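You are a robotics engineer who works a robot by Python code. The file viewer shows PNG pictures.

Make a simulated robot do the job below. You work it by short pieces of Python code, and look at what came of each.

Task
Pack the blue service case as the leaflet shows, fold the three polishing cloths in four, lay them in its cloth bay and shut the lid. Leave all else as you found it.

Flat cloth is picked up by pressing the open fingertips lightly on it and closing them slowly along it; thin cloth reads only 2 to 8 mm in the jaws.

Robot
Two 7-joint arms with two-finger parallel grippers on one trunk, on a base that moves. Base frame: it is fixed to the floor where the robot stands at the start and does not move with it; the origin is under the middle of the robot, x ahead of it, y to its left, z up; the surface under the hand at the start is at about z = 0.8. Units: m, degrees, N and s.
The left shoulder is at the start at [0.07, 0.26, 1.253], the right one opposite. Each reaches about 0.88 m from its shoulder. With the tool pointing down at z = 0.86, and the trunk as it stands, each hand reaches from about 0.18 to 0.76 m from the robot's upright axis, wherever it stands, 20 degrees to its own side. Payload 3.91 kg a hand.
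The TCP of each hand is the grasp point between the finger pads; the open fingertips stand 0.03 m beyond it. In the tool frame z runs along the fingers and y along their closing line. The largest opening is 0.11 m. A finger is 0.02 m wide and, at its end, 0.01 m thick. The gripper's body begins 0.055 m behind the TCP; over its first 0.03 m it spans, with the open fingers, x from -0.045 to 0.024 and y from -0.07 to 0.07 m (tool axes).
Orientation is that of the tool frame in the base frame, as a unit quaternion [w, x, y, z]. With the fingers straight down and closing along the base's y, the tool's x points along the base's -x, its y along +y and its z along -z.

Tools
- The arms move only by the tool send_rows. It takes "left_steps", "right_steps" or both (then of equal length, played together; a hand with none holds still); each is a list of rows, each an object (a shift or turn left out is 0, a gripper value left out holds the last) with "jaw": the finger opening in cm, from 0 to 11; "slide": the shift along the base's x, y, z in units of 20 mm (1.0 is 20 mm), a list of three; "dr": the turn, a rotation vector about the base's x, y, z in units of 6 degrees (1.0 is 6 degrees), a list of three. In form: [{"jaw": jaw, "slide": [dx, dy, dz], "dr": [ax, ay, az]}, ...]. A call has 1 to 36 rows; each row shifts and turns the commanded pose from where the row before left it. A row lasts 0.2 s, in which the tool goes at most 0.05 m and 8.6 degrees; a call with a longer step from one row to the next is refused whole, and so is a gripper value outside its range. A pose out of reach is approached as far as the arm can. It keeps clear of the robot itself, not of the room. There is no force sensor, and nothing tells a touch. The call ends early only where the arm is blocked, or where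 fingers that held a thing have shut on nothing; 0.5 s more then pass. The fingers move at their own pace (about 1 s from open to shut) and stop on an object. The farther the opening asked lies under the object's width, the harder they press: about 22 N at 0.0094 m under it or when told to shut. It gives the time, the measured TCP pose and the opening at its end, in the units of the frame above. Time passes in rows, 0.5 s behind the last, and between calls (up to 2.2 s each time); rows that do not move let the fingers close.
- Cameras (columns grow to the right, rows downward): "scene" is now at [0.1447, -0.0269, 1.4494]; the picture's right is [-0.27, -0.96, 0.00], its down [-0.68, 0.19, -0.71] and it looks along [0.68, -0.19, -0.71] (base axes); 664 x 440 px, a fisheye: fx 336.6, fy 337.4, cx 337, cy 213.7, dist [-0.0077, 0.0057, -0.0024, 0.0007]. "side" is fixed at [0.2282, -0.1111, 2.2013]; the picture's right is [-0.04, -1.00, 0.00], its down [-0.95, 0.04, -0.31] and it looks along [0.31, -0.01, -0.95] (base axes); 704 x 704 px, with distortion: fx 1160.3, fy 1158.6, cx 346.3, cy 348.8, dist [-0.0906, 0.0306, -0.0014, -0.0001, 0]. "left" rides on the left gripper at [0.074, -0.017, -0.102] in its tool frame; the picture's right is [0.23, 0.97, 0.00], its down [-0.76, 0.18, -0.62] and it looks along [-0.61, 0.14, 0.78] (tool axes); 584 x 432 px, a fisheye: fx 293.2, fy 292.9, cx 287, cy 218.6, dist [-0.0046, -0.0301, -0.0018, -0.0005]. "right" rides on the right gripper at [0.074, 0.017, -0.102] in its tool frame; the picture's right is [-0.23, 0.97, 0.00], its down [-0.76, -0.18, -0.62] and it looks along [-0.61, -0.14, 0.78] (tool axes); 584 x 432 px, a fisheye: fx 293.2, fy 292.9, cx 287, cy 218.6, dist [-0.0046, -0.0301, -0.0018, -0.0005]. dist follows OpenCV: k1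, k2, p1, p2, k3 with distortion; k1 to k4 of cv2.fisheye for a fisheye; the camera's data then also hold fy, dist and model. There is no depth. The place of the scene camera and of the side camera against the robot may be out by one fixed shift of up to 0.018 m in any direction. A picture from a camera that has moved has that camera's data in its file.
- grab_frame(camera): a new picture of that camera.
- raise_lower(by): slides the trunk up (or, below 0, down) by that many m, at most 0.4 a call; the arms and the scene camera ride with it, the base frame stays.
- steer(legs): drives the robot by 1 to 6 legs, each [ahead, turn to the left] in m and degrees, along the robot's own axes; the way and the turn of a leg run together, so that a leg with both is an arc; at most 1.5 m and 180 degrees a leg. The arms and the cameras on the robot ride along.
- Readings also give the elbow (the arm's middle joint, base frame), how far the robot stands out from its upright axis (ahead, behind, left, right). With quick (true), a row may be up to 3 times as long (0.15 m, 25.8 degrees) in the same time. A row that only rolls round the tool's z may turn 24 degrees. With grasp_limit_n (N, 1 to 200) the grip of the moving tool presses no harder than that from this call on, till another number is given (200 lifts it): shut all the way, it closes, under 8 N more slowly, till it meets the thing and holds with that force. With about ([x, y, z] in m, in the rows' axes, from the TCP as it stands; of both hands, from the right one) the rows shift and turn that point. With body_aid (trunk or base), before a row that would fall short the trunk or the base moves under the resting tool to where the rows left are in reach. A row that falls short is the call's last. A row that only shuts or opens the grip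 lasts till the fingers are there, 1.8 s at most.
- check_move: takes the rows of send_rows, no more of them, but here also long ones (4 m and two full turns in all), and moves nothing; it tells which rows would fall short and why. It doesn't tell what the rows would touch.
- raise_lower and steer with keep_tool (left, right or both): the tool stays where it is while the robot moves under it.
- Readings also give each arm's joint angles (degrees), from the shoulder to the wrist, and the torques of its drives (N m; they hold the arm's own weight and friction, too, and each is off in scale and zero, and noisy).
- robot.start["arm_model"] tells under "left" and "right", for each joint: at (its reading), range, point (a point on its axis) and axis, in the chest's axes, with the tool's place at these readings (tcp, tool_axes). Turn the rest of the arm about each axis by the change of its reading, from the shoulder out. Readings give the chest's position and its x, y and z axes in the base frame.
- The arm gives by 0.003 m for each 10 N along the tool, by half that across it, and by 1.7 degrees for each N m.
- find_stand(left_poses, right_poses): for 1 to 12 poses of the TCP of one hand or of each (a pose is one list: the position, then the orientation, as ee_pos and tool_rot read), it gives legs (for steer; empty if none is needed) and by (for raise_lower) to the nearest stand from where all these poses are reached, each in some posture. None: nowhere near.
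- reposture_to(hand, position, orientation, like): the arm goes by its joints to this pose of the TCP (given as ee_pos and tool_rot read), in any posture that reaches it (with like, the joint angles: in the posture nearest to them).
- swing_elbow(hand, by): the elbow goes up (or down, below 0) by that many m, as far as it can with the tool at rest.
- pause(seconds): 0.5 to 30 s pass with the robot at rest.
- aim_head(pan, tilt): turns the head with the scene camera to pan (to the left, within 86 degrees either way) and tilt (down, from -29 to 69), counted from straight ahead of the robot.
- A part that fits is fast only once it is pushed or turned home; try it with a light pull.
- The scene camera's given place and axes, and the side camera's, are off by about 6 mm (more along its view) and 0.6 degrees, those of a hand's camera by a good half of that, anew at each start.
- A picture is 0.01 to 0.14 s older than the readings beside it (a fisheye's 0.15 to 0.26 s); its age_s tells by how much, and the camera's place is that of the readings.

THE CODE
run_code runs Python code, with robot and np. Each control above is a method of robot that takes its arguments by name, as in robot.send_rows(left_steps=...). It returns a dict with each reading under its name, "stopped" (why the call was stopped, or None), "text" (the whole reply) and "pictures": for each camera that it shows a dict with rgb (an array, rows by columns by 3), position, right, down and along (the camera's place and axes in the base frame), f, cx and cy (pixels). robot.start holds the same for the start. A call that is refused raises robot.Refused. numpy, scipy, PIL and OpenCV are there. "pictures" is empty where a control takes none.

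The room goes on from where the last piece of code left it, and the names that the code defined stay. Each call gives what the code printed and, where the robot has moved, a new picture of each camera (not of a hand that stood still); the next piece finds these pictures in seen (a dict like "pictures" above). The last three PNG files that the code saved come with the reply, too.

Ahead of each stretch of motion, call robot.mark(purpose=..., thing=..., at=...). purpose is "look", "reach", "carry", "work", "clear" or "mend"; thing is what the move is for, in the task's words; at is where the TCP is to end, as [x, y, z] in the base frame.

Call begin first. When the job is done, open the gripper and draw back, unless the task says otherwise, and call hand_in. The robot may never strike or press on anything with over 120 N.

Request:
begin()

```text
The code runs in /workdir/runs/start0.
t: 0.0
left_ee_pos: [0.5468, 0.0836, 1.219]
left_tool_rot: [-0.001, 0.0, 1.0, 0.0]
left_finger_gap: 0.1102
left_joint angles: [129.5, 4.7, -114.8, 80.2, -77.2, 42.2, 161.5]
left_joint torques: [20.86, 3.24, 5.41, -4.11, -0.04, 0.0, -0.2]
left_elbow: [0.371, 0.263, 1.484]
right_ee_pos: [0.33, -0.2014, 1.216]
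right_tool_rot: [0.0, 0.0, 1.0, 0.002]
right_finger_gap: 0.1102
right_joint angles: [134.8, 35.2, -89.8, 140.2, -75.5, 43.0, -159.2]
right_joint torques: [13.96, -2.89, 4.59, -4.99, 0.08, 0.1, -0.07]
right_elbow: [0.302, -0.453, 1.484]
trunk travel left (down, up): [-0.763, 0.177]
robot x, y, heading: [0.0033, -0.0005, -0.0]
stands out: [0.6, 0.28, 0.34, 0.52]
chest position: [0.0002, -0.0001, 1.2529]
chest axes: [[1.0, 0.0, -0.0002], [0.0, 1.0, 0.0001], [0.0002, -0.0001, 1.0]]
head pan, tilt: [-15.9, 45.1]
at 0 s; pictures: scene, right, left, side
```

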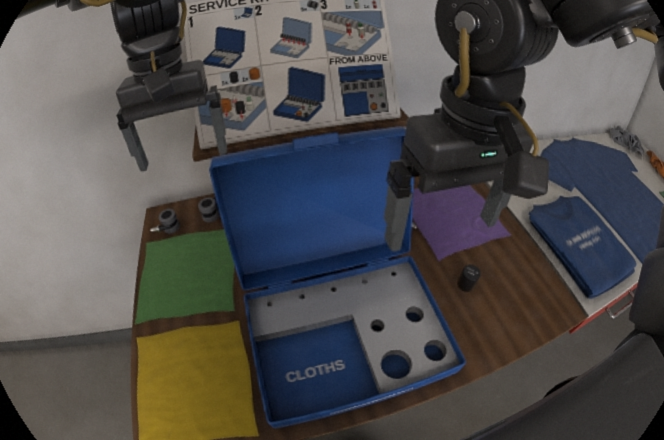

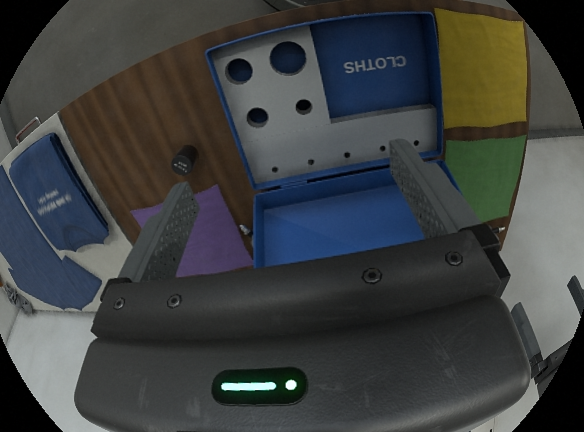

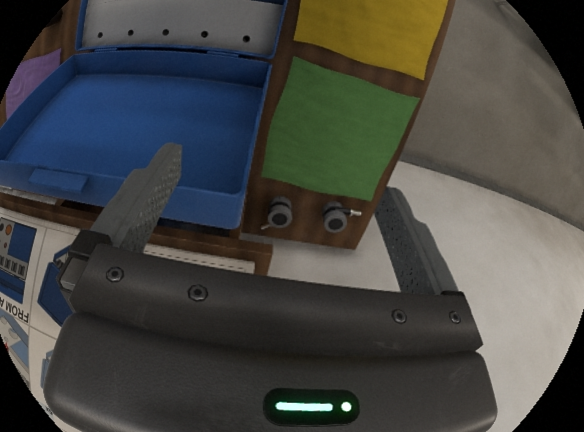

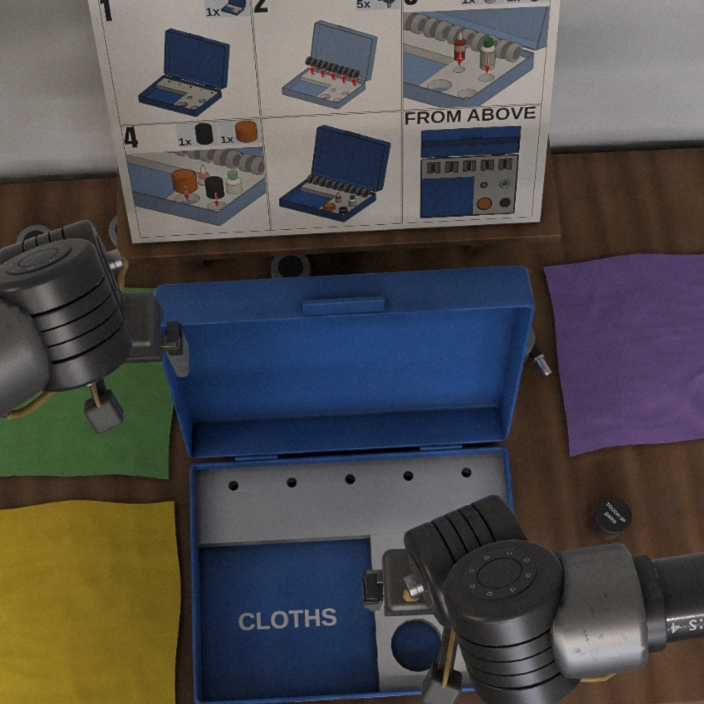

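```python
import numpy as np, cv2
from PIL import Image
S=robot.start
print(S.keys())
for k,p in S['pictures'].items():
    print(k,{a:(b if a!='rgb' else b.shape) for a,b in p.items()})
print(S['arm_model'])
def crop(p,box,s,name):
    im=p['rgb'] if isinstance(p,dict) else p
    x0,y0,x1,y1=box
    c=im[y0:y1,x0:x1]
    c=cv2.resize(c,None,fx=s,fy=s,interpolation=cv2.INTER_CUBIC)
    Image.fromarray(c).save(name)
crop(S['pictures']['side'],(90,0,570,260),3,'a.png')
crop(S['pictures']['scene'],(170,0,420,170),5,'b.png')
```

```text
dict_keys(['stopped', 'text', 't', 'left_ee_pos', 'left_tool_rot', 'left_finger_gap', 'left_joint angles', 'left_joint torques', 'left_elbow', 'right_ee_pos', 'right_tool_rot', 'right_finger_gap', 'right_joint angles', 'right_joint torques', 'right_elbow', 'trunk travel left (down, up)', 'robot x, y, heading', 'stands out', 'chest position', 'chest axes', 'head pan, tilt', 'pictures', 'arm_model'])
scene {'position': array([ 0.1447, -0.0269,  1.4494]), 'right': array([-0.2733, -0.9619,  0.    ]), 'down': array([-0.6812,  0.1936, -0.706 ]), 'along': array([ 0.6792, -0.193 , -0.7082]), 'f': 336.6, 'cx': 337.0, 'cy': 213.7, 'fy': 337.4, 'dist': array([-0.0077,  0.0057, -0.0024,  0.0007]), 'model': 'fisheye', 'age_s': 0.24, 'rgb': (440, 664, 3)}
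right {'position': array([ 0.2563, -0.1848,  1.3179]), 'right': array([0.2258, 0.9742, 0.0021]), 'down': array([ 0.7613, -0.1778,  0.6236]), 'along': array([ 0.6078, -0.1393, -0.7818]), 'f': 293.2, 'cx': 287.0, 'cy': 218.6, 'fy': 292.9, 'dist': array([-0.0046, -0.0301, -0.0018, -0.0005]), 'model': 'fisheye', 'age_s': 0.253, 'rgb': (432, 584, 3)}
left {'position': array([0.4738, 0.067 , 1.3203]), 'right': array([-2.276e-01,  9.737e-01, -6.000e-04]), 'down': array([0.7619, 0.1785, 0.6226]), 'along': array([ 0.6063,  0.1413, -0.7825]), 'f': 293.2, 'cx': 287.0, 'cy': 218.6, 'fy': 292.9, 'dist': array([-0.0046, -0.0301, -0.0018, -0.0005]), 'model': 'fisheye', 'age_s': 0.211, 'rgb': (432, 584, 3)}
side {'position': array([ 0.2282, -0.1111,  2.2013]), 'right': array([-0.0381, -0.9993,  0.    ]), 'down': array([-0.9487,  0.0361, -0.314 ]), 'along': array([ 0.3138, -0.012 , -0.9494]), 'f': 1160.3, 'cx': 346.3, 'cy': 348.8, 'fy': 1158.6, 'dist': array([-0.0906,  0.0306, -0.0014, -0.0001,  0.    ]), 'model': 'radial', 'age_s': 0.069, 'rgb': (704, 704, 3)}
{'left': {'at': [129.49, 4.74, -114.84, 80.25, -77.18, 42.22, 161.48], 'range': [[-66.0, 170.0], [-23.0, 147.0], [-147.0, 147.0], [2.0, 144.0], [-84.0, 84.0], [-115.0, 115.0], [-172.0, 172.0]], 'point': [[0.0698, 0.1879, 0.0001], [0.0698, 0.2603, 0.0001], [0.157, 0.2696, 0.072], [0.3708, 0.2635, 0.2314], [0.4972, 0.0672, 0.2139], [0.5466, 0.0838, 0.1565], [0.5465, 0.0838, 0.1015]], 'axis': [[0.0, -1.0, 0.0001], [-0.6361, 0.0001, 0.7716], [-0.7689, -0.0828, -0.6339], [0.5504, 0.4186, -0.7223], [-0.7028, -0.2347, -0.6716], [-0.3173, 0.9483, 0.0006], [0.0007, -0.0004, 1.0]], 'slides': [False, False, False, False, False, False, False], 'tcp': [0.5464, 0.0838, -0.0335], 'tool_axes': [[-1.0, 0.0003, 0.0007], [0.0003, 1.0, 0.0004], [-0.0007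, 0.0004, -1.0]]}, 'right': {'at': [134.83, 35.21, -89.81, 140.19, -75.49, 42.96, -159.18], 'range': [[-66.0, 170.0], [-23.0, 147.0], [-147.0, 147.0], [2.0, 144.0], [-84.0, 84.0], [-115.0, 115.0], [-172.0, 172.0]], 'point': [[0.0698, -0.1877, 0.0001], [0.0698, -0.26, 0.0001], [0.1355, -0.3255, 0.0655], [0.3016, -0.4528, 0.2308], [0.2799, -0.2207, 0.21], [0.3293, -0.2017, 0.1534], [0.3294, -0.2015, 0.0984]], 'axis': [[0.0, -1.0, 0.0001], [0.7051, -0.0001, -0.7091], [0.5794, -0.5765, 0.5762], [-0.7065, -0.0026, 0.7077], [0.6832, 0.2587, 0.6829], [-0.356, 0.9345, 0.0022], [0.0011, 0.0027, -1.0]], 'slides': [False, False, False, False, False, False, False], 'tcp': [0.3295, -0.2012, -0.0366], 'tool_axes': [[-1.0, -0.0006, -0.0011], [-0.0006, 1.0, 0.0027], [0.0011, 0.0027, -1.0]]}}
at 0 s; pictures: a.png, b.png
```

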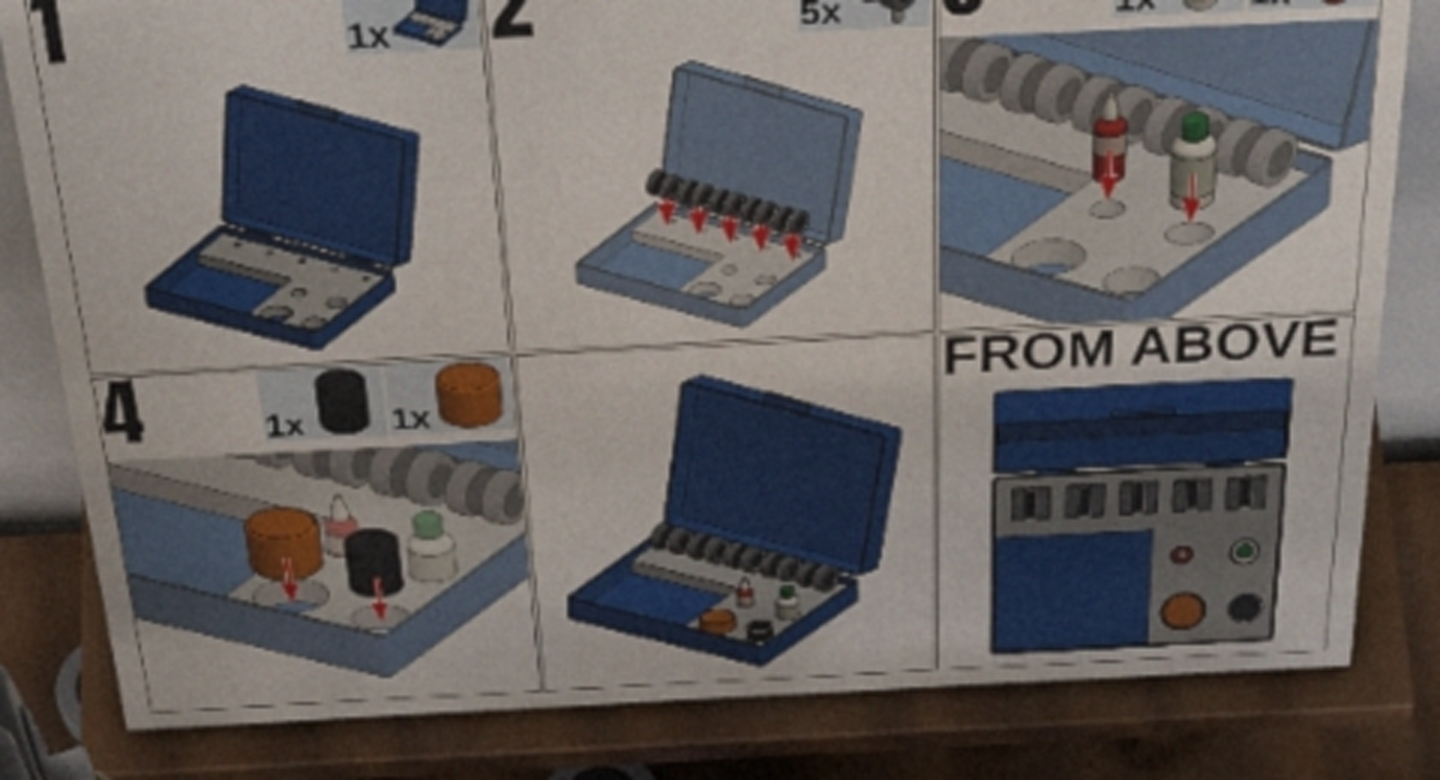

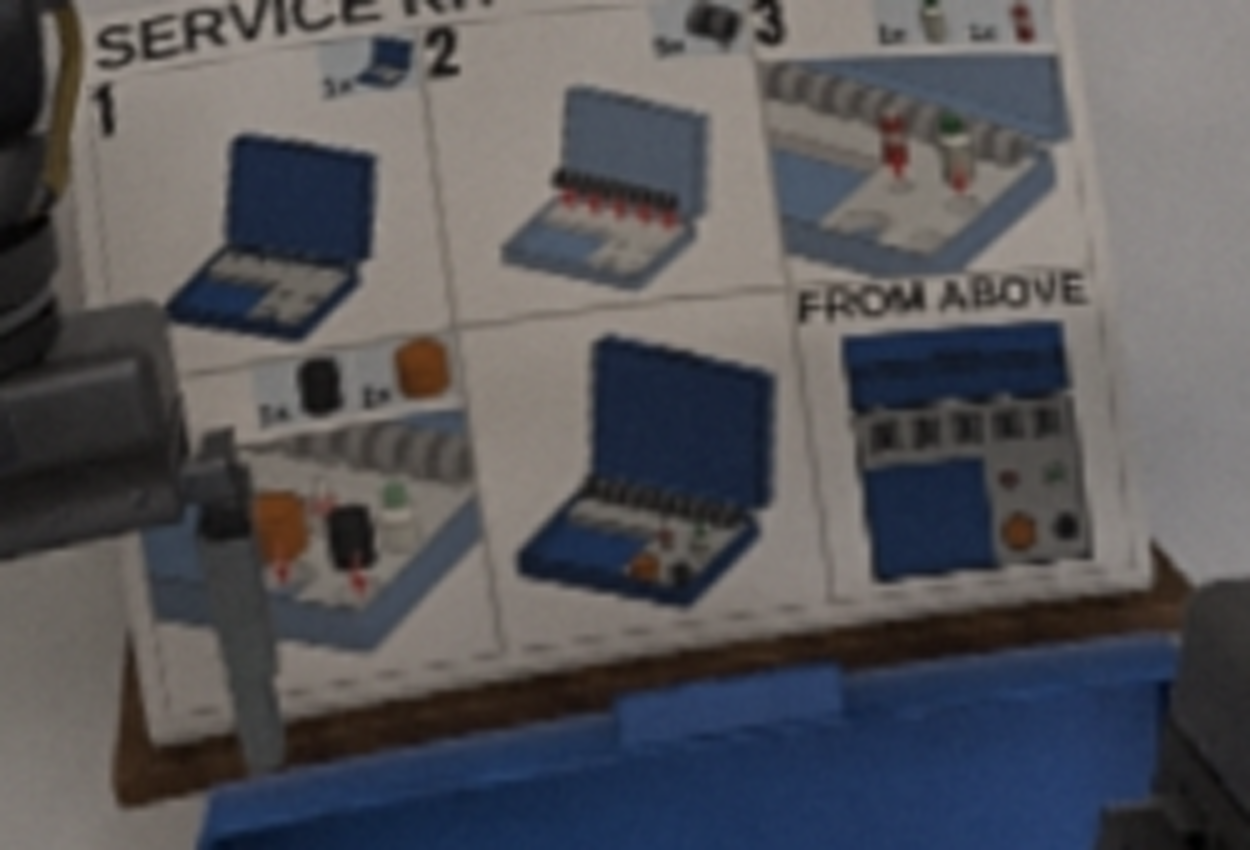

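```python
P=S['pictures']
def gam(im,g=0.6): return (255*(im/255.)**g).astype(np.uint8)
crop(gam(P['scene']['rgb']),(0,0,664,440),2.2,'a.png')
crop(gam(P['right']['rgb']),(0,0,584,432),2.4,'b.png')
crop(gam(P['left']['rgb']),(0,0,584,432),2.4,'c.png')
```

```text
at 0 s; pictures: a.png, b.png, c.png
```

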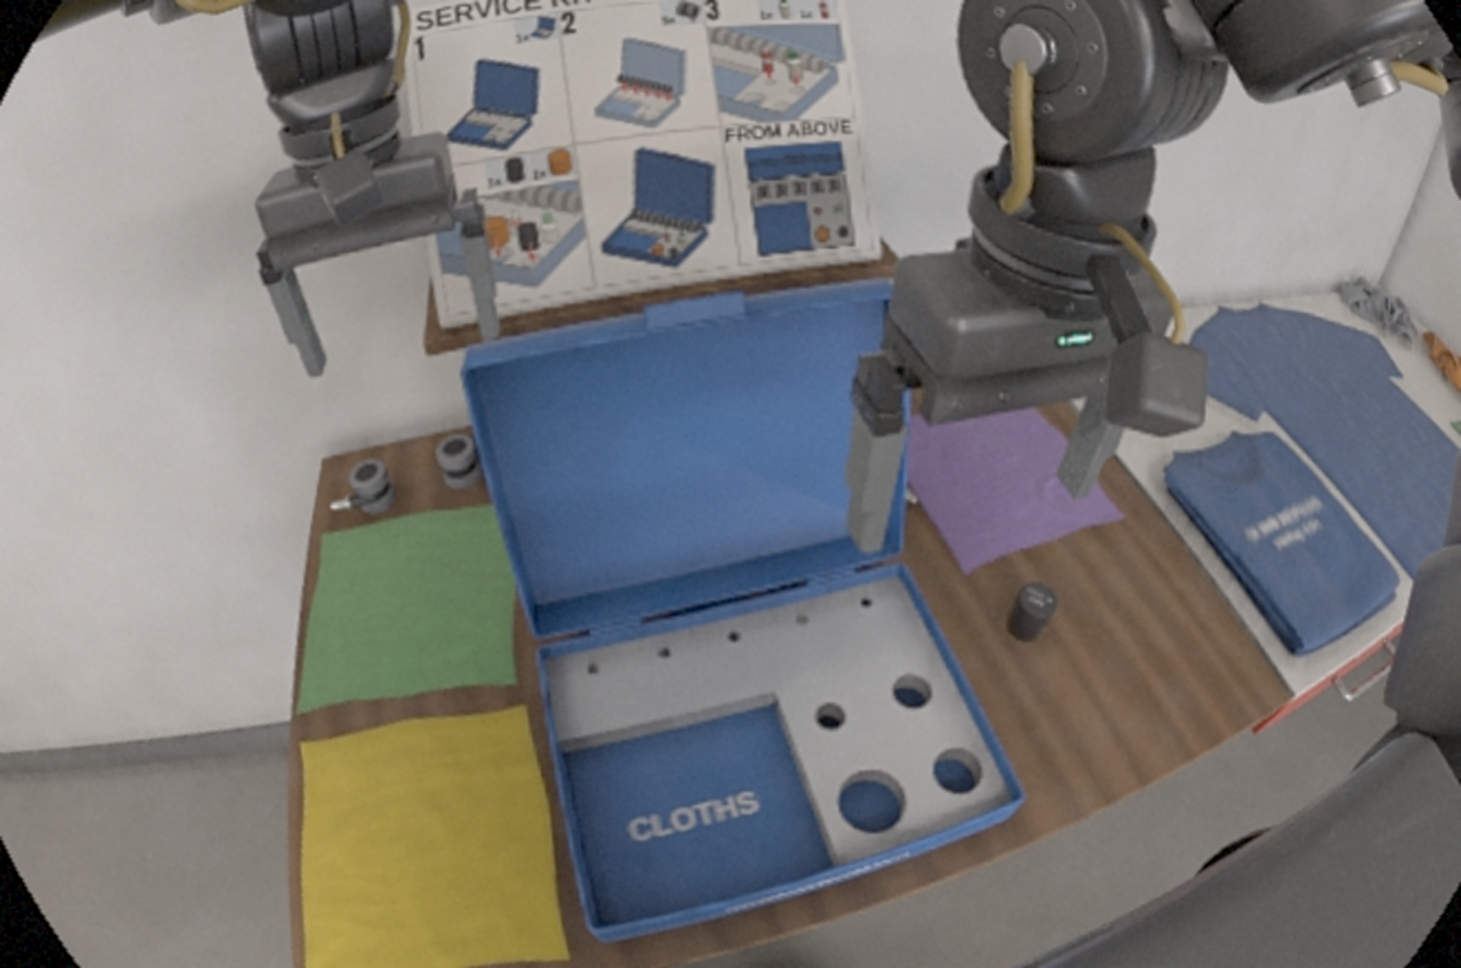

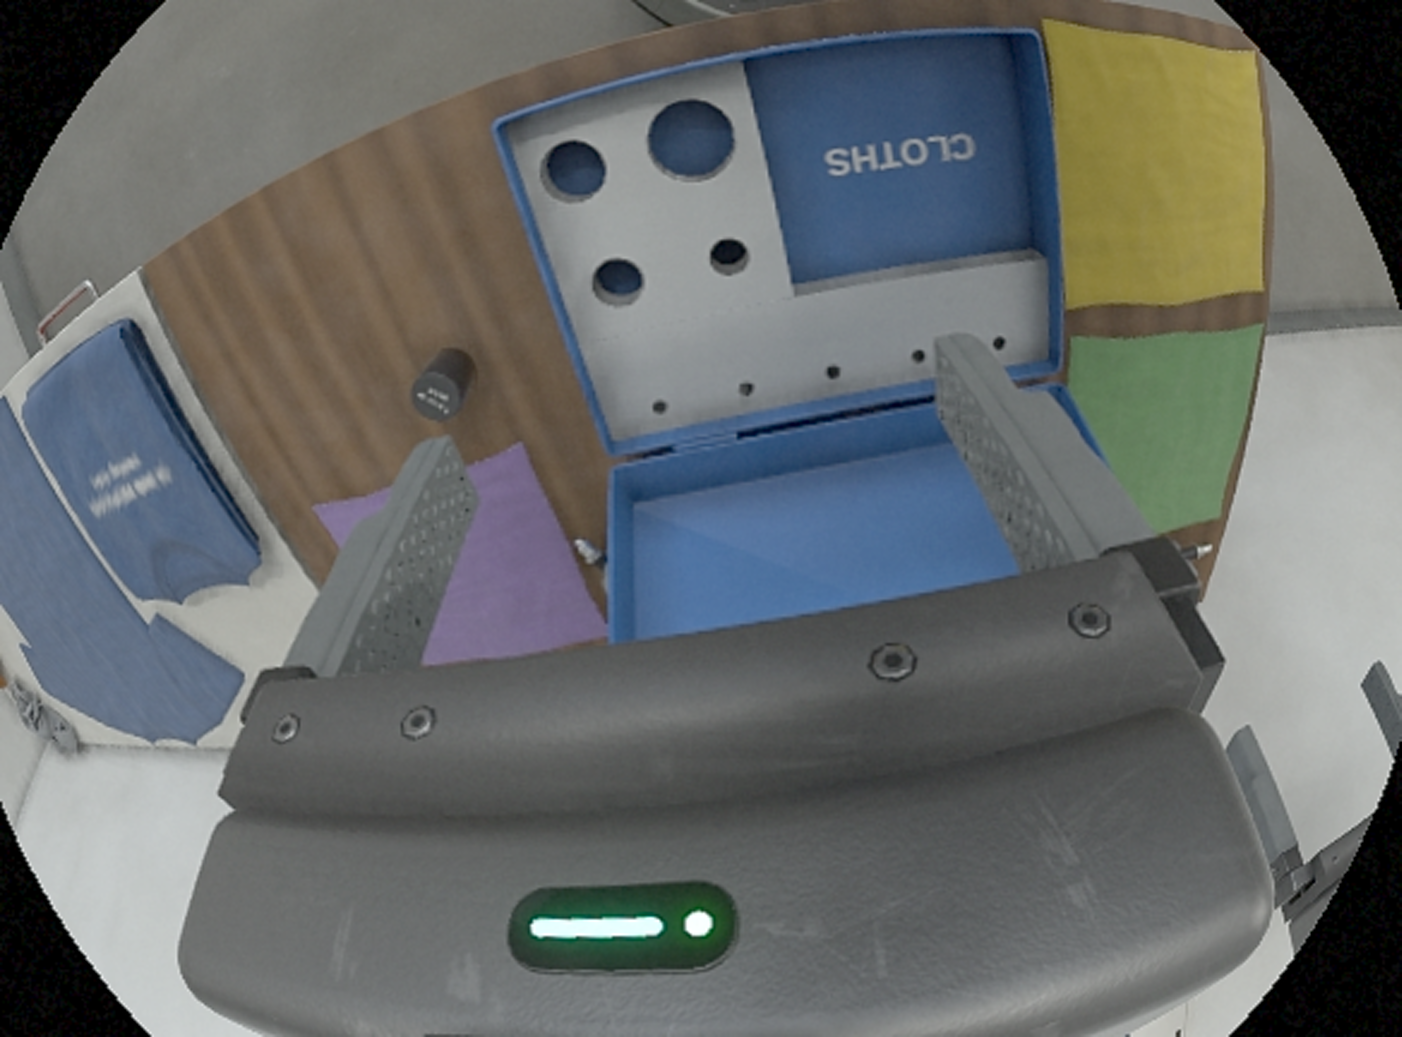

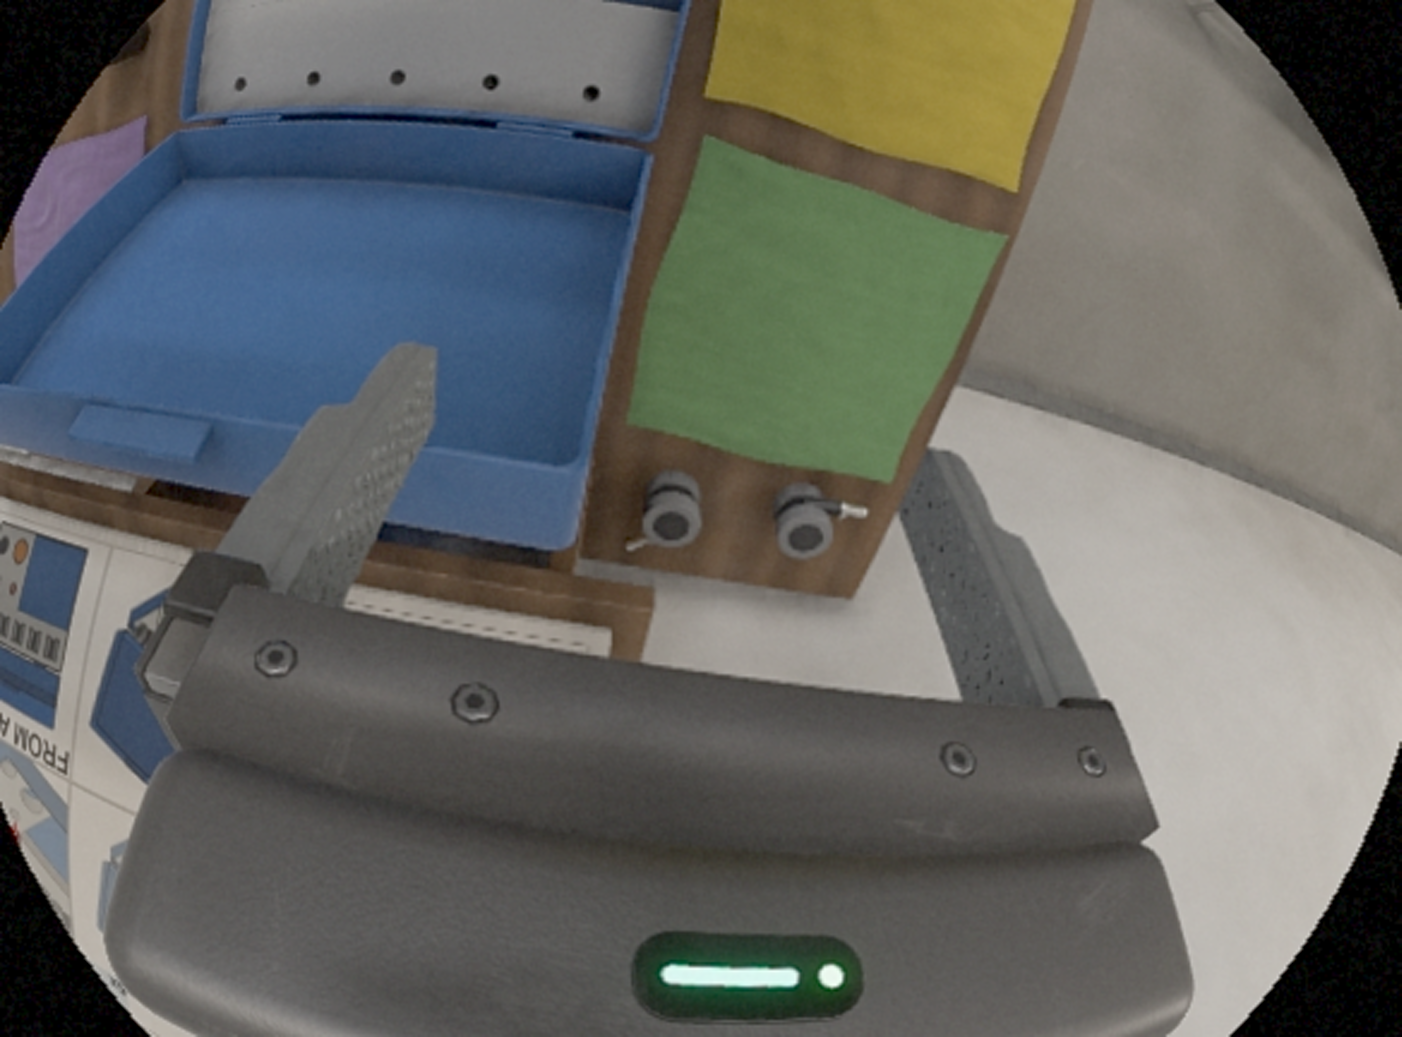

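```python
from scipy.spatial.transform import Rotation as Rot
from scipy.optimize import least_squares
np.set_printoptions(precision=4,suppress=True,linewidth=160)
def KD(p): return np.array([[p['f'],0,p['cx']],[0,p['fy'],p['cy']],[0,0,1.]]),np.array(p['dist'],float)
def Rc(p):
    R=np.array([p['right'],p['down'],p['along']],float).T
    u,_,vt=np.linalg.svd(R); return u@vt
def ray(p,uv):
    K,D=KD(p); a=np.array(uv,float).reshape(-1,1,2)
    if p['model']=='fisheye':
        x=(a[:,0,0]-K[0,2])/K[0,0]; y=(a[:,0,1]-K[1,2])/K[1,1]
        td=np.hypot(x,y); t=td.copy()
        for i in range(20):
            f=t*(1+D[0]*t**2+D[1]*t**4+D[2]*t**6+D[3]*t**8)-td
            df=1+3*D[0]*t**2+5*D[1]*t**4+7*D[2]*t**6+9*D[3]*t**8
            t-=f/df
        s=np.sin(t)/np.maximum(td,1e-9)
        d=np.c_[x*s,y*s,np.cos(t)]
    else:
        n=cv2.undistortPoints(a,K,D)[:,0]; d=np.c_[n,np.ones(len(n))]
    d=d@Rc(p).T; d/=np.linalg.norm(d,axis=1)[:,None]
    return d[0] if np.ndim(uv)==1 else d
def proj(p,X):
    K,D=KD(p); X=np.array(X,float); c=(X.reshape(-1,3)-p['position'])@Rc(p)
    if p['model']=='fisheye':
        r=np.hypot(c[:,0],c[:,1]); t=np.arctan2(r,c[:,2])
        td=t*(1+D[0]*t**2+D[1]*t**4+D[2]*t**6+D[3]*t**8)
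        s=td/np.maximum(r,1e-12)
        uv=np.c_[K[0,0]*c[:,0]*s+K[0,2],K[1,1]*c[:,1]*s+K[1,2]]
    else:
        x=c[:,0]/c[:,2];y=c[:,1]/c[:,2];r2=x*x+y*y
        k=1+D[0]*r2+D[1]*r2**2+D[4]*r2**3
        xd=x*k+2*D[2]*x*y+D[3]*(r2+2*x*x); yd=y*k+D[2]*(r2+2*y*y)+2*D[3]*x*y
        uv=np.c_[K[0,0]*xd+K[0,2],K[1,1]*yd+K[1,2]]
    return uv[0] if X.ndim==1 else uv
def onz(p,uv,z):
    d=ray(p,uv); t=(z-p['position'][2])/d[...,2]
    return p['position']+d*np.asarray(t)[...,None]
def tri(*obs):
    A=np.zeros((3,3));b=np.zeros(3)
    for p,uv in obs:
        d=ray(p,uv);M=np.eye(3)-np.outer(d,d);w=1
        A+=M;b+=M@p['position']
    X=np.linalg.solve(A,b)
    return X,[np.round(proj(p,X)-uv,1) for p,uv in obs]
def zoom(p,box,s,name,g=0.6,step=10,pts=None):
    im=gam(p['rgb'],g); x0,y0,x1,y1=box
    x0=max(0,x0);y0=max(0,y0)
    c=cv2.resize(im[y0:y1,x0:x1],None,fx=s,fy=s,interpolation=cv2.INTER_CUBIC).copy()
    for x in range((x0//step+1)*step,x1,step):
        X=int((x-x0+.5)*s); cv2.line(c,(X,0),(X,8),(255,255,0),1)
        if x%(2*step)==0: cv2.putText(c,str(x),(X-12,20),0,0.4,(255,255,0),1)
    for y in range((y0//step+1)*step,y1,step):
        Y=int((y-y0+.5)*s); cv2.line(c,(0,Y),(8,Y),(255,255,0),1)
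        if y%(2*step)==0: cv2.putText(c,str(y),(10,Y+4),0,0.4,(255,255,0),1)
    if pts is not None:
        for q in np.atleast_2d(proj(p,np.array(pts))):
            cv2.circle(c,(int((q[0]-x0+.5)*s),int((q[1]-y0+.5)*s)),2,(255,0,0),-1)
    Image.fromarray(c).save(name); return c
def ortho(p,z,xr,yr,res,name=None,g=0.6,grid=0.05):
    xs=np.arange(xr[1],xr[0],-res); ys=np.arange(yr[1],yr[0],-res)
    Y,X=np.meshgrid(ys,xs)
    uv=proj(p,np.c_[X.ravel(),Y.ravel(),np.full(X.size,z)]).reshape(*X.shape,2).astype(np.float32)
    c=cv2.remap(gam(p['rgb'],g),uv[...,0],uv[...,1],cv2.INTER_CUBIC)
    if grid:
        for x in np.arange(np.ceil(xr[0]/grid)*grid,xr[1],grid):
            r=int(round((xr[1]-x)/res))
            cv2.putText(c,'%.2f'%x,(2,r-2),0,0.4,(255,255,0),1)
            for y in np.arange(np.ceil(yr[0]/grid)*grid,yr[1],grid):
                cc=int(round((yr[1]-y)/res)); cv2.drawMarker(c,(cc,r),(255,255,0),cv2.MARKER_CROSS,7,1)
        for y in np.arange(np.ceil(yr[0]/grid)*grid,yr[1],grid):
            cc=int(round((yr[1]-y)/res)); cv2.putText(c,'%.2f'%y,(cc-14,12),0,0.4,(255,255,0),1)
    if name: Image.fromarray(c).save(name)
    return c
def blob(p,uv,r=5):
    im=p['rgb'].astype(float).mean(2); x,y=int(round(uv[0])),int(round(uv[1]))
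    w=im[y-r:y+r+1,x-r:x+r+1]; bg=np.percentile(w,70); m=np.clip(bg-w-0.25*(bg-w.min()),0,None)
    yy,xx=np.mgrid[y-r:y+r+1,x-r:x+r+1]
    return np.array([(m*xx).sum(),(m*yy).sum()])/m.sum()
hs={'side':[(233,485),(291,482),(350,479),(408,475),(466,472)],
'scene':[(269,303),(302,296),(333,289),(364,281),(393,273)],
'right':[(416,142),(382,148),(347,154),(311,161),(274,169)],
'left':[(246,38),(204,34),(165,32),(130,32),(100,34)]}
H={k:[blob(P[k],u,7 if k=='side' else 4) for u in v] for k,v in hs.items()}
for i in range(5):
    print(i,'all',tri(*[(P[k],H[k][i]) for k in H]))
    print('  hands',tri(*[(P[k],H[k][i]) for k in ['left','right']]))
    print('  fixed',tri(*[(P[k],H[k][i]) for k in ['side','scene']]))
```

```text
0 all (array([0.512 , 0.0119, 0.8357]), [array([1.3, 0.3]), array([2.2, 1.6]), array([1.9, 1.9]), array([1.5, 0.6])])
  hands (array([0.5111, 0.0094, 0.8303]), [array([ 0.5, -0.4]), array([-0.3,  0.4])])
  fixed (array([0.5103, 0.0139, 0.8464]), [array([-1.1, -0. ]), array([ 0.6, -0.1])])
1 all (array([ 0.5129, -0.0579,  0.836 ]), [array([1.3, 0.5]), array([1.6, 1.5]), array([1.6, 2.1]), array([1.1, 0.2])])
  hands (array([ 0.5121, -0.0601,  0.8304]), [array([ 0.7, -0.6]), array([-0.4,  0.7])])
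  fixed (array([ 0.5121, -0.0559,  0.8442]), [array([-0.7, -0.1]), array([0.4, 0. ])])
2 all (array([ 0.5141, -0.127 ,  0.8354]), [array([0.9, 0.9]), array([1.7, 1.1]), array([1.7, 1.9]), array([0.9, 0.3])])
  hands (array([ 0.5131, -0.1299,  0.8306]), [array([ 0.5, -0.5]), array([-0.3,  0.5])])
  fixed (array([ 0.515 , -0.1248,  0.8392]), [array([-1. , -0.3]), array([0.6, 0.1])])
3 all (array([ 0.5148, -0.1962,  0.8363]), [array([0.4, 1.2]), array([1.4, 1.1]), array([1.3, 2.3]), array([0.7, 0.1])])
  hands (array([ 0.5136, -0.1989,  0.8318]), [array([ 0.8, -0.7]), array([-0.4,  0.8])])
  fixed (array([ 0.5164, -0.1946,  0.8389]), [array([-0.9, -0.4]), array([0.6, 0.1])])
4 all (array([ 0.516 , -0.2659,  0.8351]), [array([0.2, 1.4]), array([1.6, 0.9]), array([1.3, 2.2]), array([0.8, 0.1])])
  hands (array([ 0.5147, -0.269 ,  0.8311]), [array([ 0.7, -0.7]), array([-0.4,  0.9])])
  fixed (array([ 0.5185, -0.2646,  0.835 ]), [array([-1. , -0.6]), array([0.6, 0.2])])
at 0 s; pictures: none, as the robot has not moved
```

```python
ortho(P['side'],0.8,(0.15,0.95),(-0.6,0.4),0.001,'a.png')
ortho(P['scene'],0.8,(0.15,0.95),(-0.8,0.45),0.001,'b.png')
zoom(P['side'],(0,180,704,480),2,'c.png',g=0.5,step=20);
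```

```text
at 0 s; pictures: a.png, b.png, c.png
```

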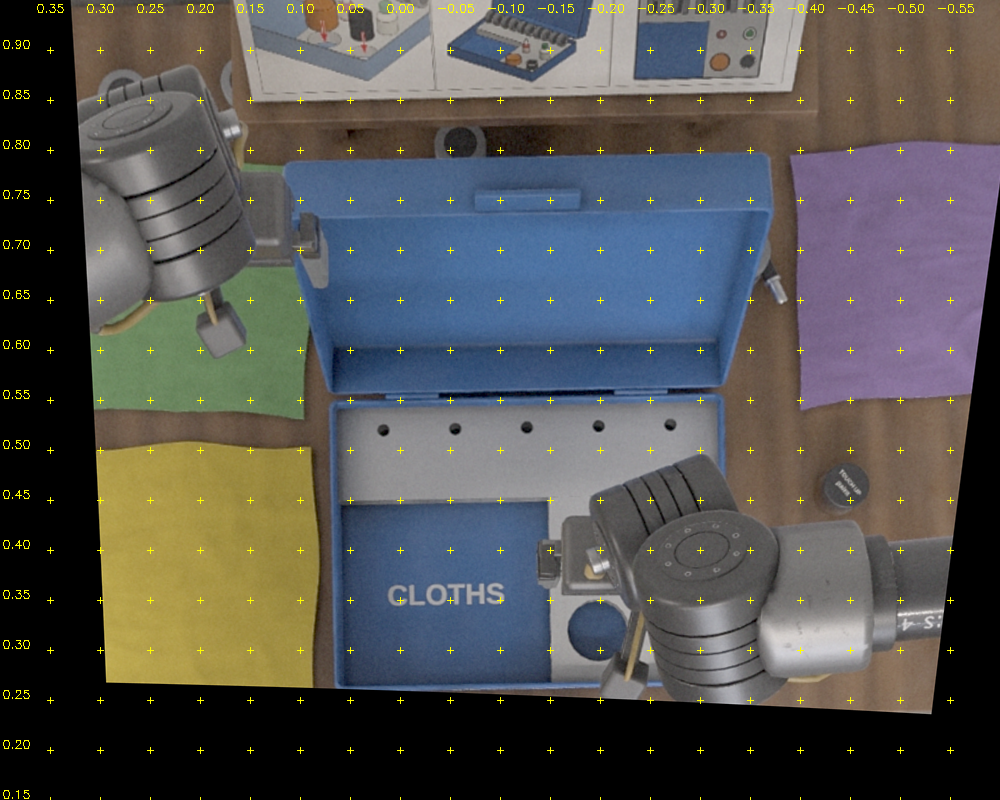

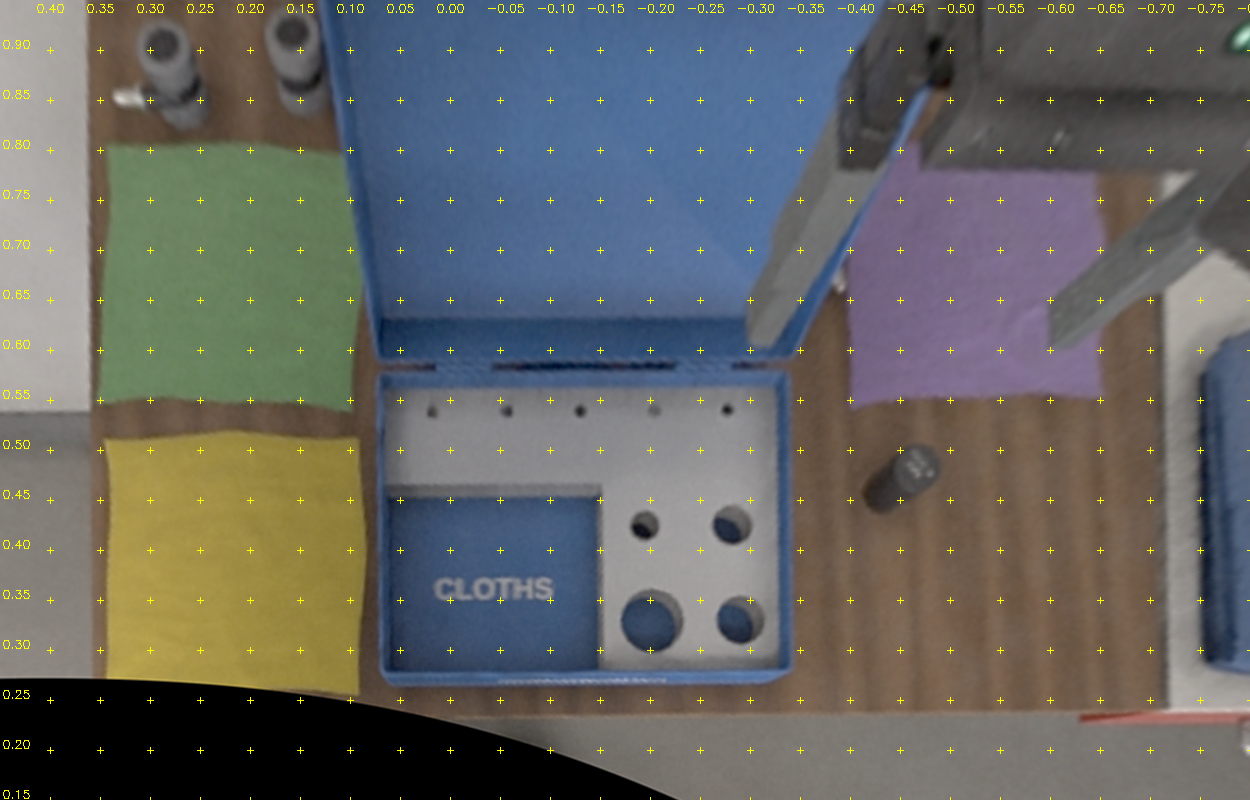

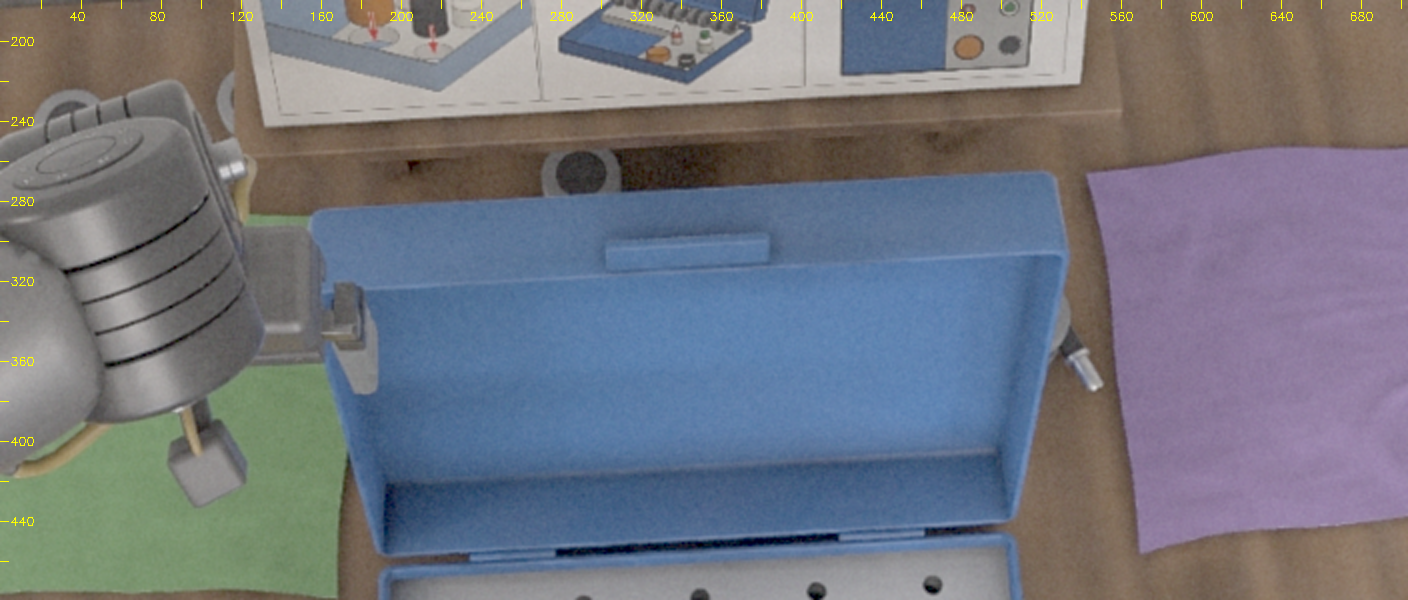

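```python
zoom(P['scene'],(130,110,290,300),5,'a.png',g=0.5)
zoom(P['left'],(150,130,390,290),5,'b.png',g=0.5)
zoom(P['left'],(0,130,240,330),5,'c.png',g=0.45);
```

```text
at 0 s; pictures: a.png, b.png, c.png
```

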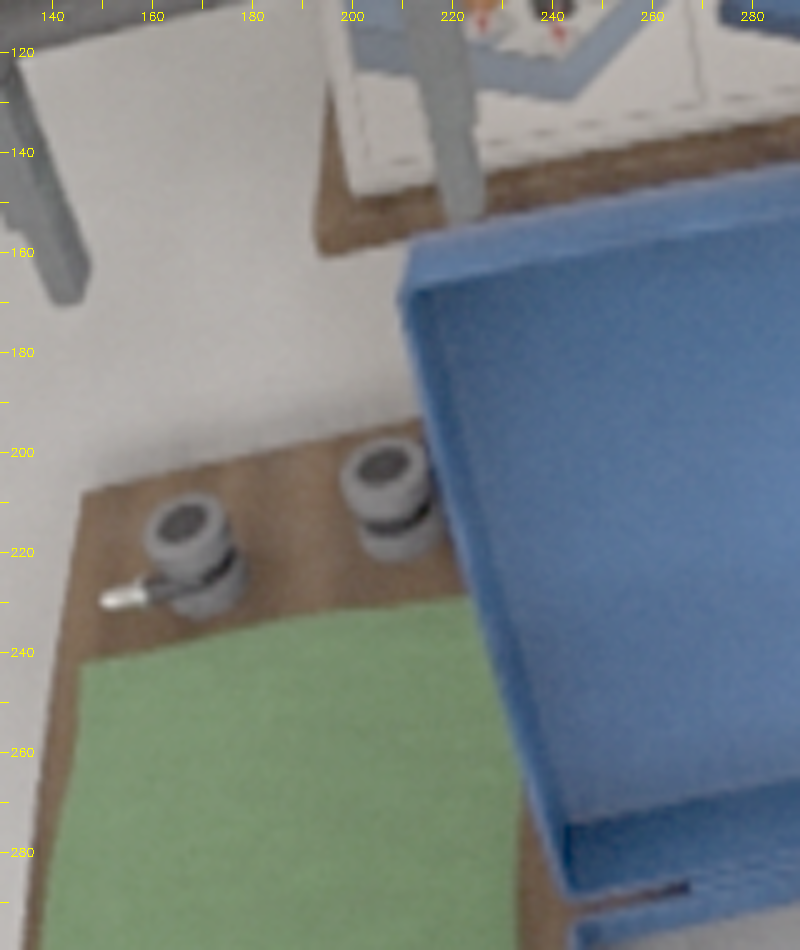

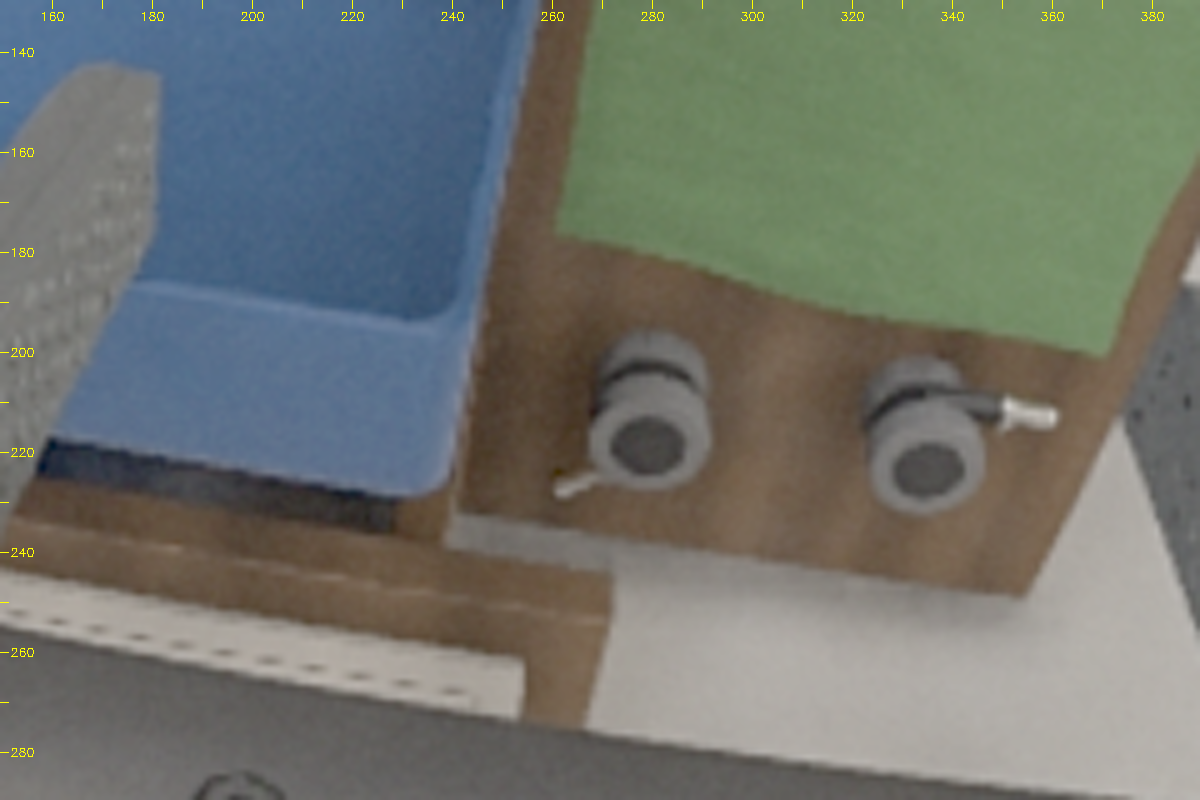

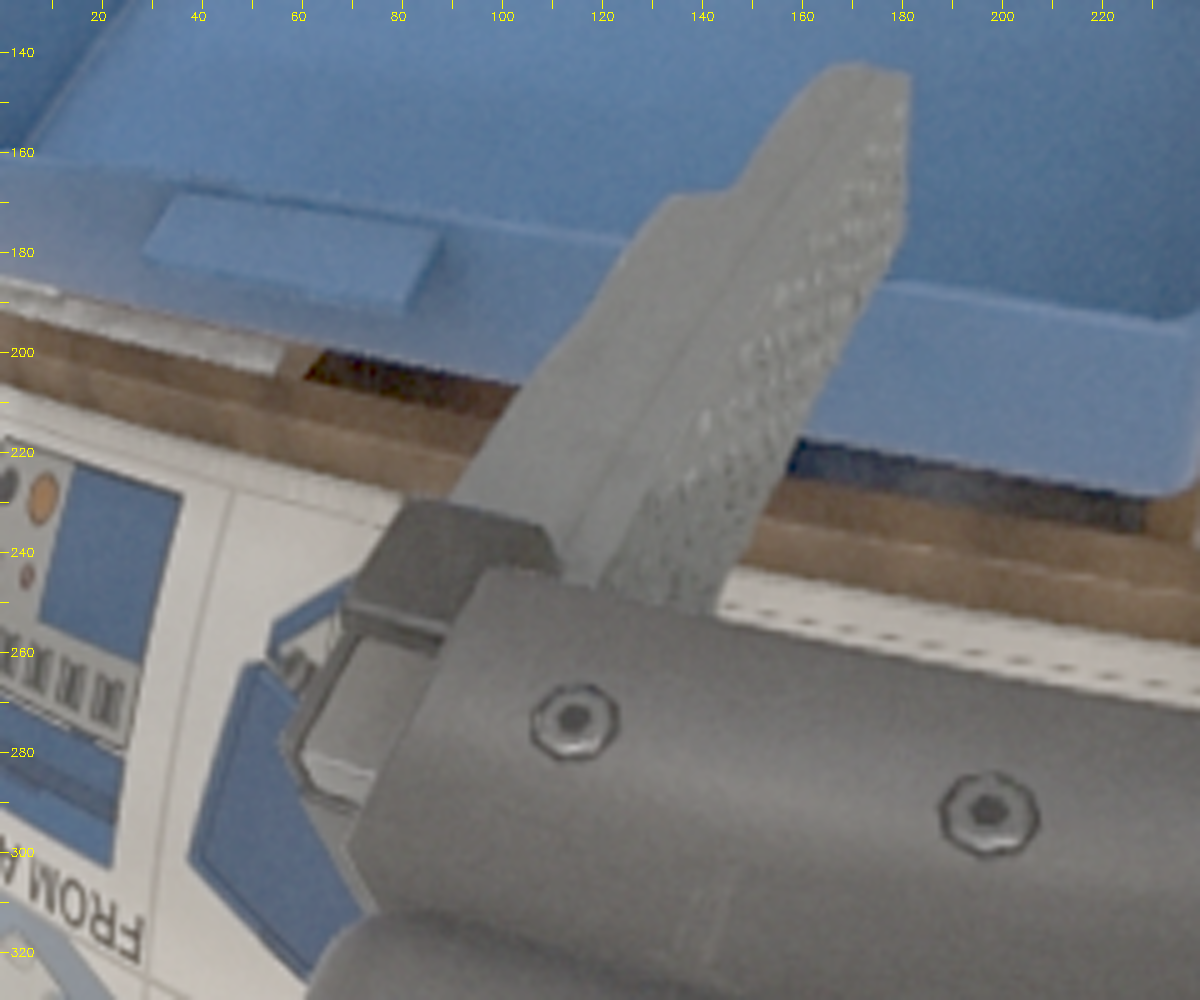

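```python
s_,c_,l_,r_=P['side'],P['scene'],P['left'],P['right']
print('lid rim L',tri((s_,(163,324)),(c_,(210.5,168)),(l_,(240,194))))
print('lid back L',tri((s_,(156,286)),(c_,(212,157.5)),(l_,(237,228))))
print('shelf FL top',tri((s_,(119,257)),(c_,(193.5,157)),(l_,(271.5,253.5))))
print('shelf FL bot',tri((c_,(194,160.5)),(l_,(271.5,244))))
print('leaflet BL',tri((s_,(132,243)),(c_,(200,148.5)),(l_,(254,261.5))))
print('table BL',tri((c_,(146,208)),(l_,(355,249))))
print('caster A top',tri((c_,(166,214.3)),(l_,(335,223))))
print('caster A tip',tri((c_,(150,229.5)),(l_,(360.5,213))))
print('caster B top',tri((c_,(206,202.5)),(l_,(279,218.5))))
print('green FL',tri((c_,(146,242.5)),(l_,(370.5,200.5))))
print('green NR',tri((s_,(168,478)),(c_,(233.8,310.5)),(l_,(294,57))))
print('caster B tip',onz(l_,(261,228),0.828))
for z in (0.8,0.85,0.9,0.95):
    print(z,'post L',onz(l_,(240,238),z),onz(l_,(229,234),z),'post R',onz(l_,(56,202),z),onz(l_,(62,203),z))
print('C',onz(s_,(290,266),0.856),'D tip',onz(s_,(548,373),0.828))
print('shelf FR', onz(s_,(560,235),1.0))
```

```text
lid rim L (array([0.6144, 0.0579, 1.1246]), [array([-2.9,  2.3]), array([1. , 1.2]), array([-2.9,  4.6])])
lid back L (array([0.6586, 0.0615, 1.1163]), [array([2.4, 1.8]), array([-1. ,  1.4]), array([-0.7,  4.3])])
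shelf FL top (array([0.6992, 0.1027, 1.1003]), [array([2.4, 1.2]), array([-0.5,  1.2]), array([0.3, 3.3])])
shelf FL bot (array([0.668 , 0.0959, 1.1143]), [array([-0.5,  0.3]), array([-1. ,  0.2])])
leaflet BL (array([0.7098, 0.0871, 1.1085]), [array([3.3, 1.9]), array([-0.2,  1.6]), array([1.4, 5. ])])
table BL (array([0.8881, 0.3273, 0.8524]), [array([ 1.4, -0. ]), array([1.8, 0.6])])
caster A top (array([0.7921, 0.2378, 0.896 ]), [array([ 1.3, -0.2]), array([1.8, 0.3])])
caster A tip (array([0.7761, 0.2914, 0.8701]), [array([ 1.7, -0.1]), array([2.2, 0.6])])
caster B top (array([0.805 , 0.1302, 0.8963]), [array([ 0.4, -0.2]), array([ 0.6, -0.1])])
green FL (array([0.7586, 0.3127, 0.8441]), [array([ 1.6, -0. ]), array([2.1, 0.6])])
green NR (array([0.5283, 0.094 , 0.818 ]), [array([ 0.2, -0.2]), array([ 1. , -0.4]), array([ 1.6, -0.1])])
caster B tip [0.8942 0.106  0.828 ]
0.8 post L [0.9614 0.0639 0.8   ] [0.9548 0.036  0.8   ] post R [ 0.9669 -0.4843  0.8   ] [ 0.9653 -0.4585  0.8   ]
0.85 post L [0.9145 0.0642 0.85  ] [0.9086 0.039  0.85  ] post R [ 0.9195 -0.4313  0.85  ] [ 0.9181 -0.408   0.85  ]
0.9 post L [0.8677 0.0645 0.9   ] [0.8624 0.042  0.9   ] post R [ 0.8721 -0.3783  0.9   ] [ 0.8708 -0.3575  0.9   ]
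0.95 post L [0.8208 0.0648 0.95  ] [0.8162 0.045  0.95  ] post R [ 0.8247 -0.3254  0.95  ] [ 0.8236 -0.307   0.95  ]
C [ 0.7847 -0.0618  0.856 ] D tip [ 0.6408 -0.3775  0.828 ]
shelf FR [ 0.7517 -0.373   1.    ]
at 0 s; pictures: none, as the robot has not moved
```

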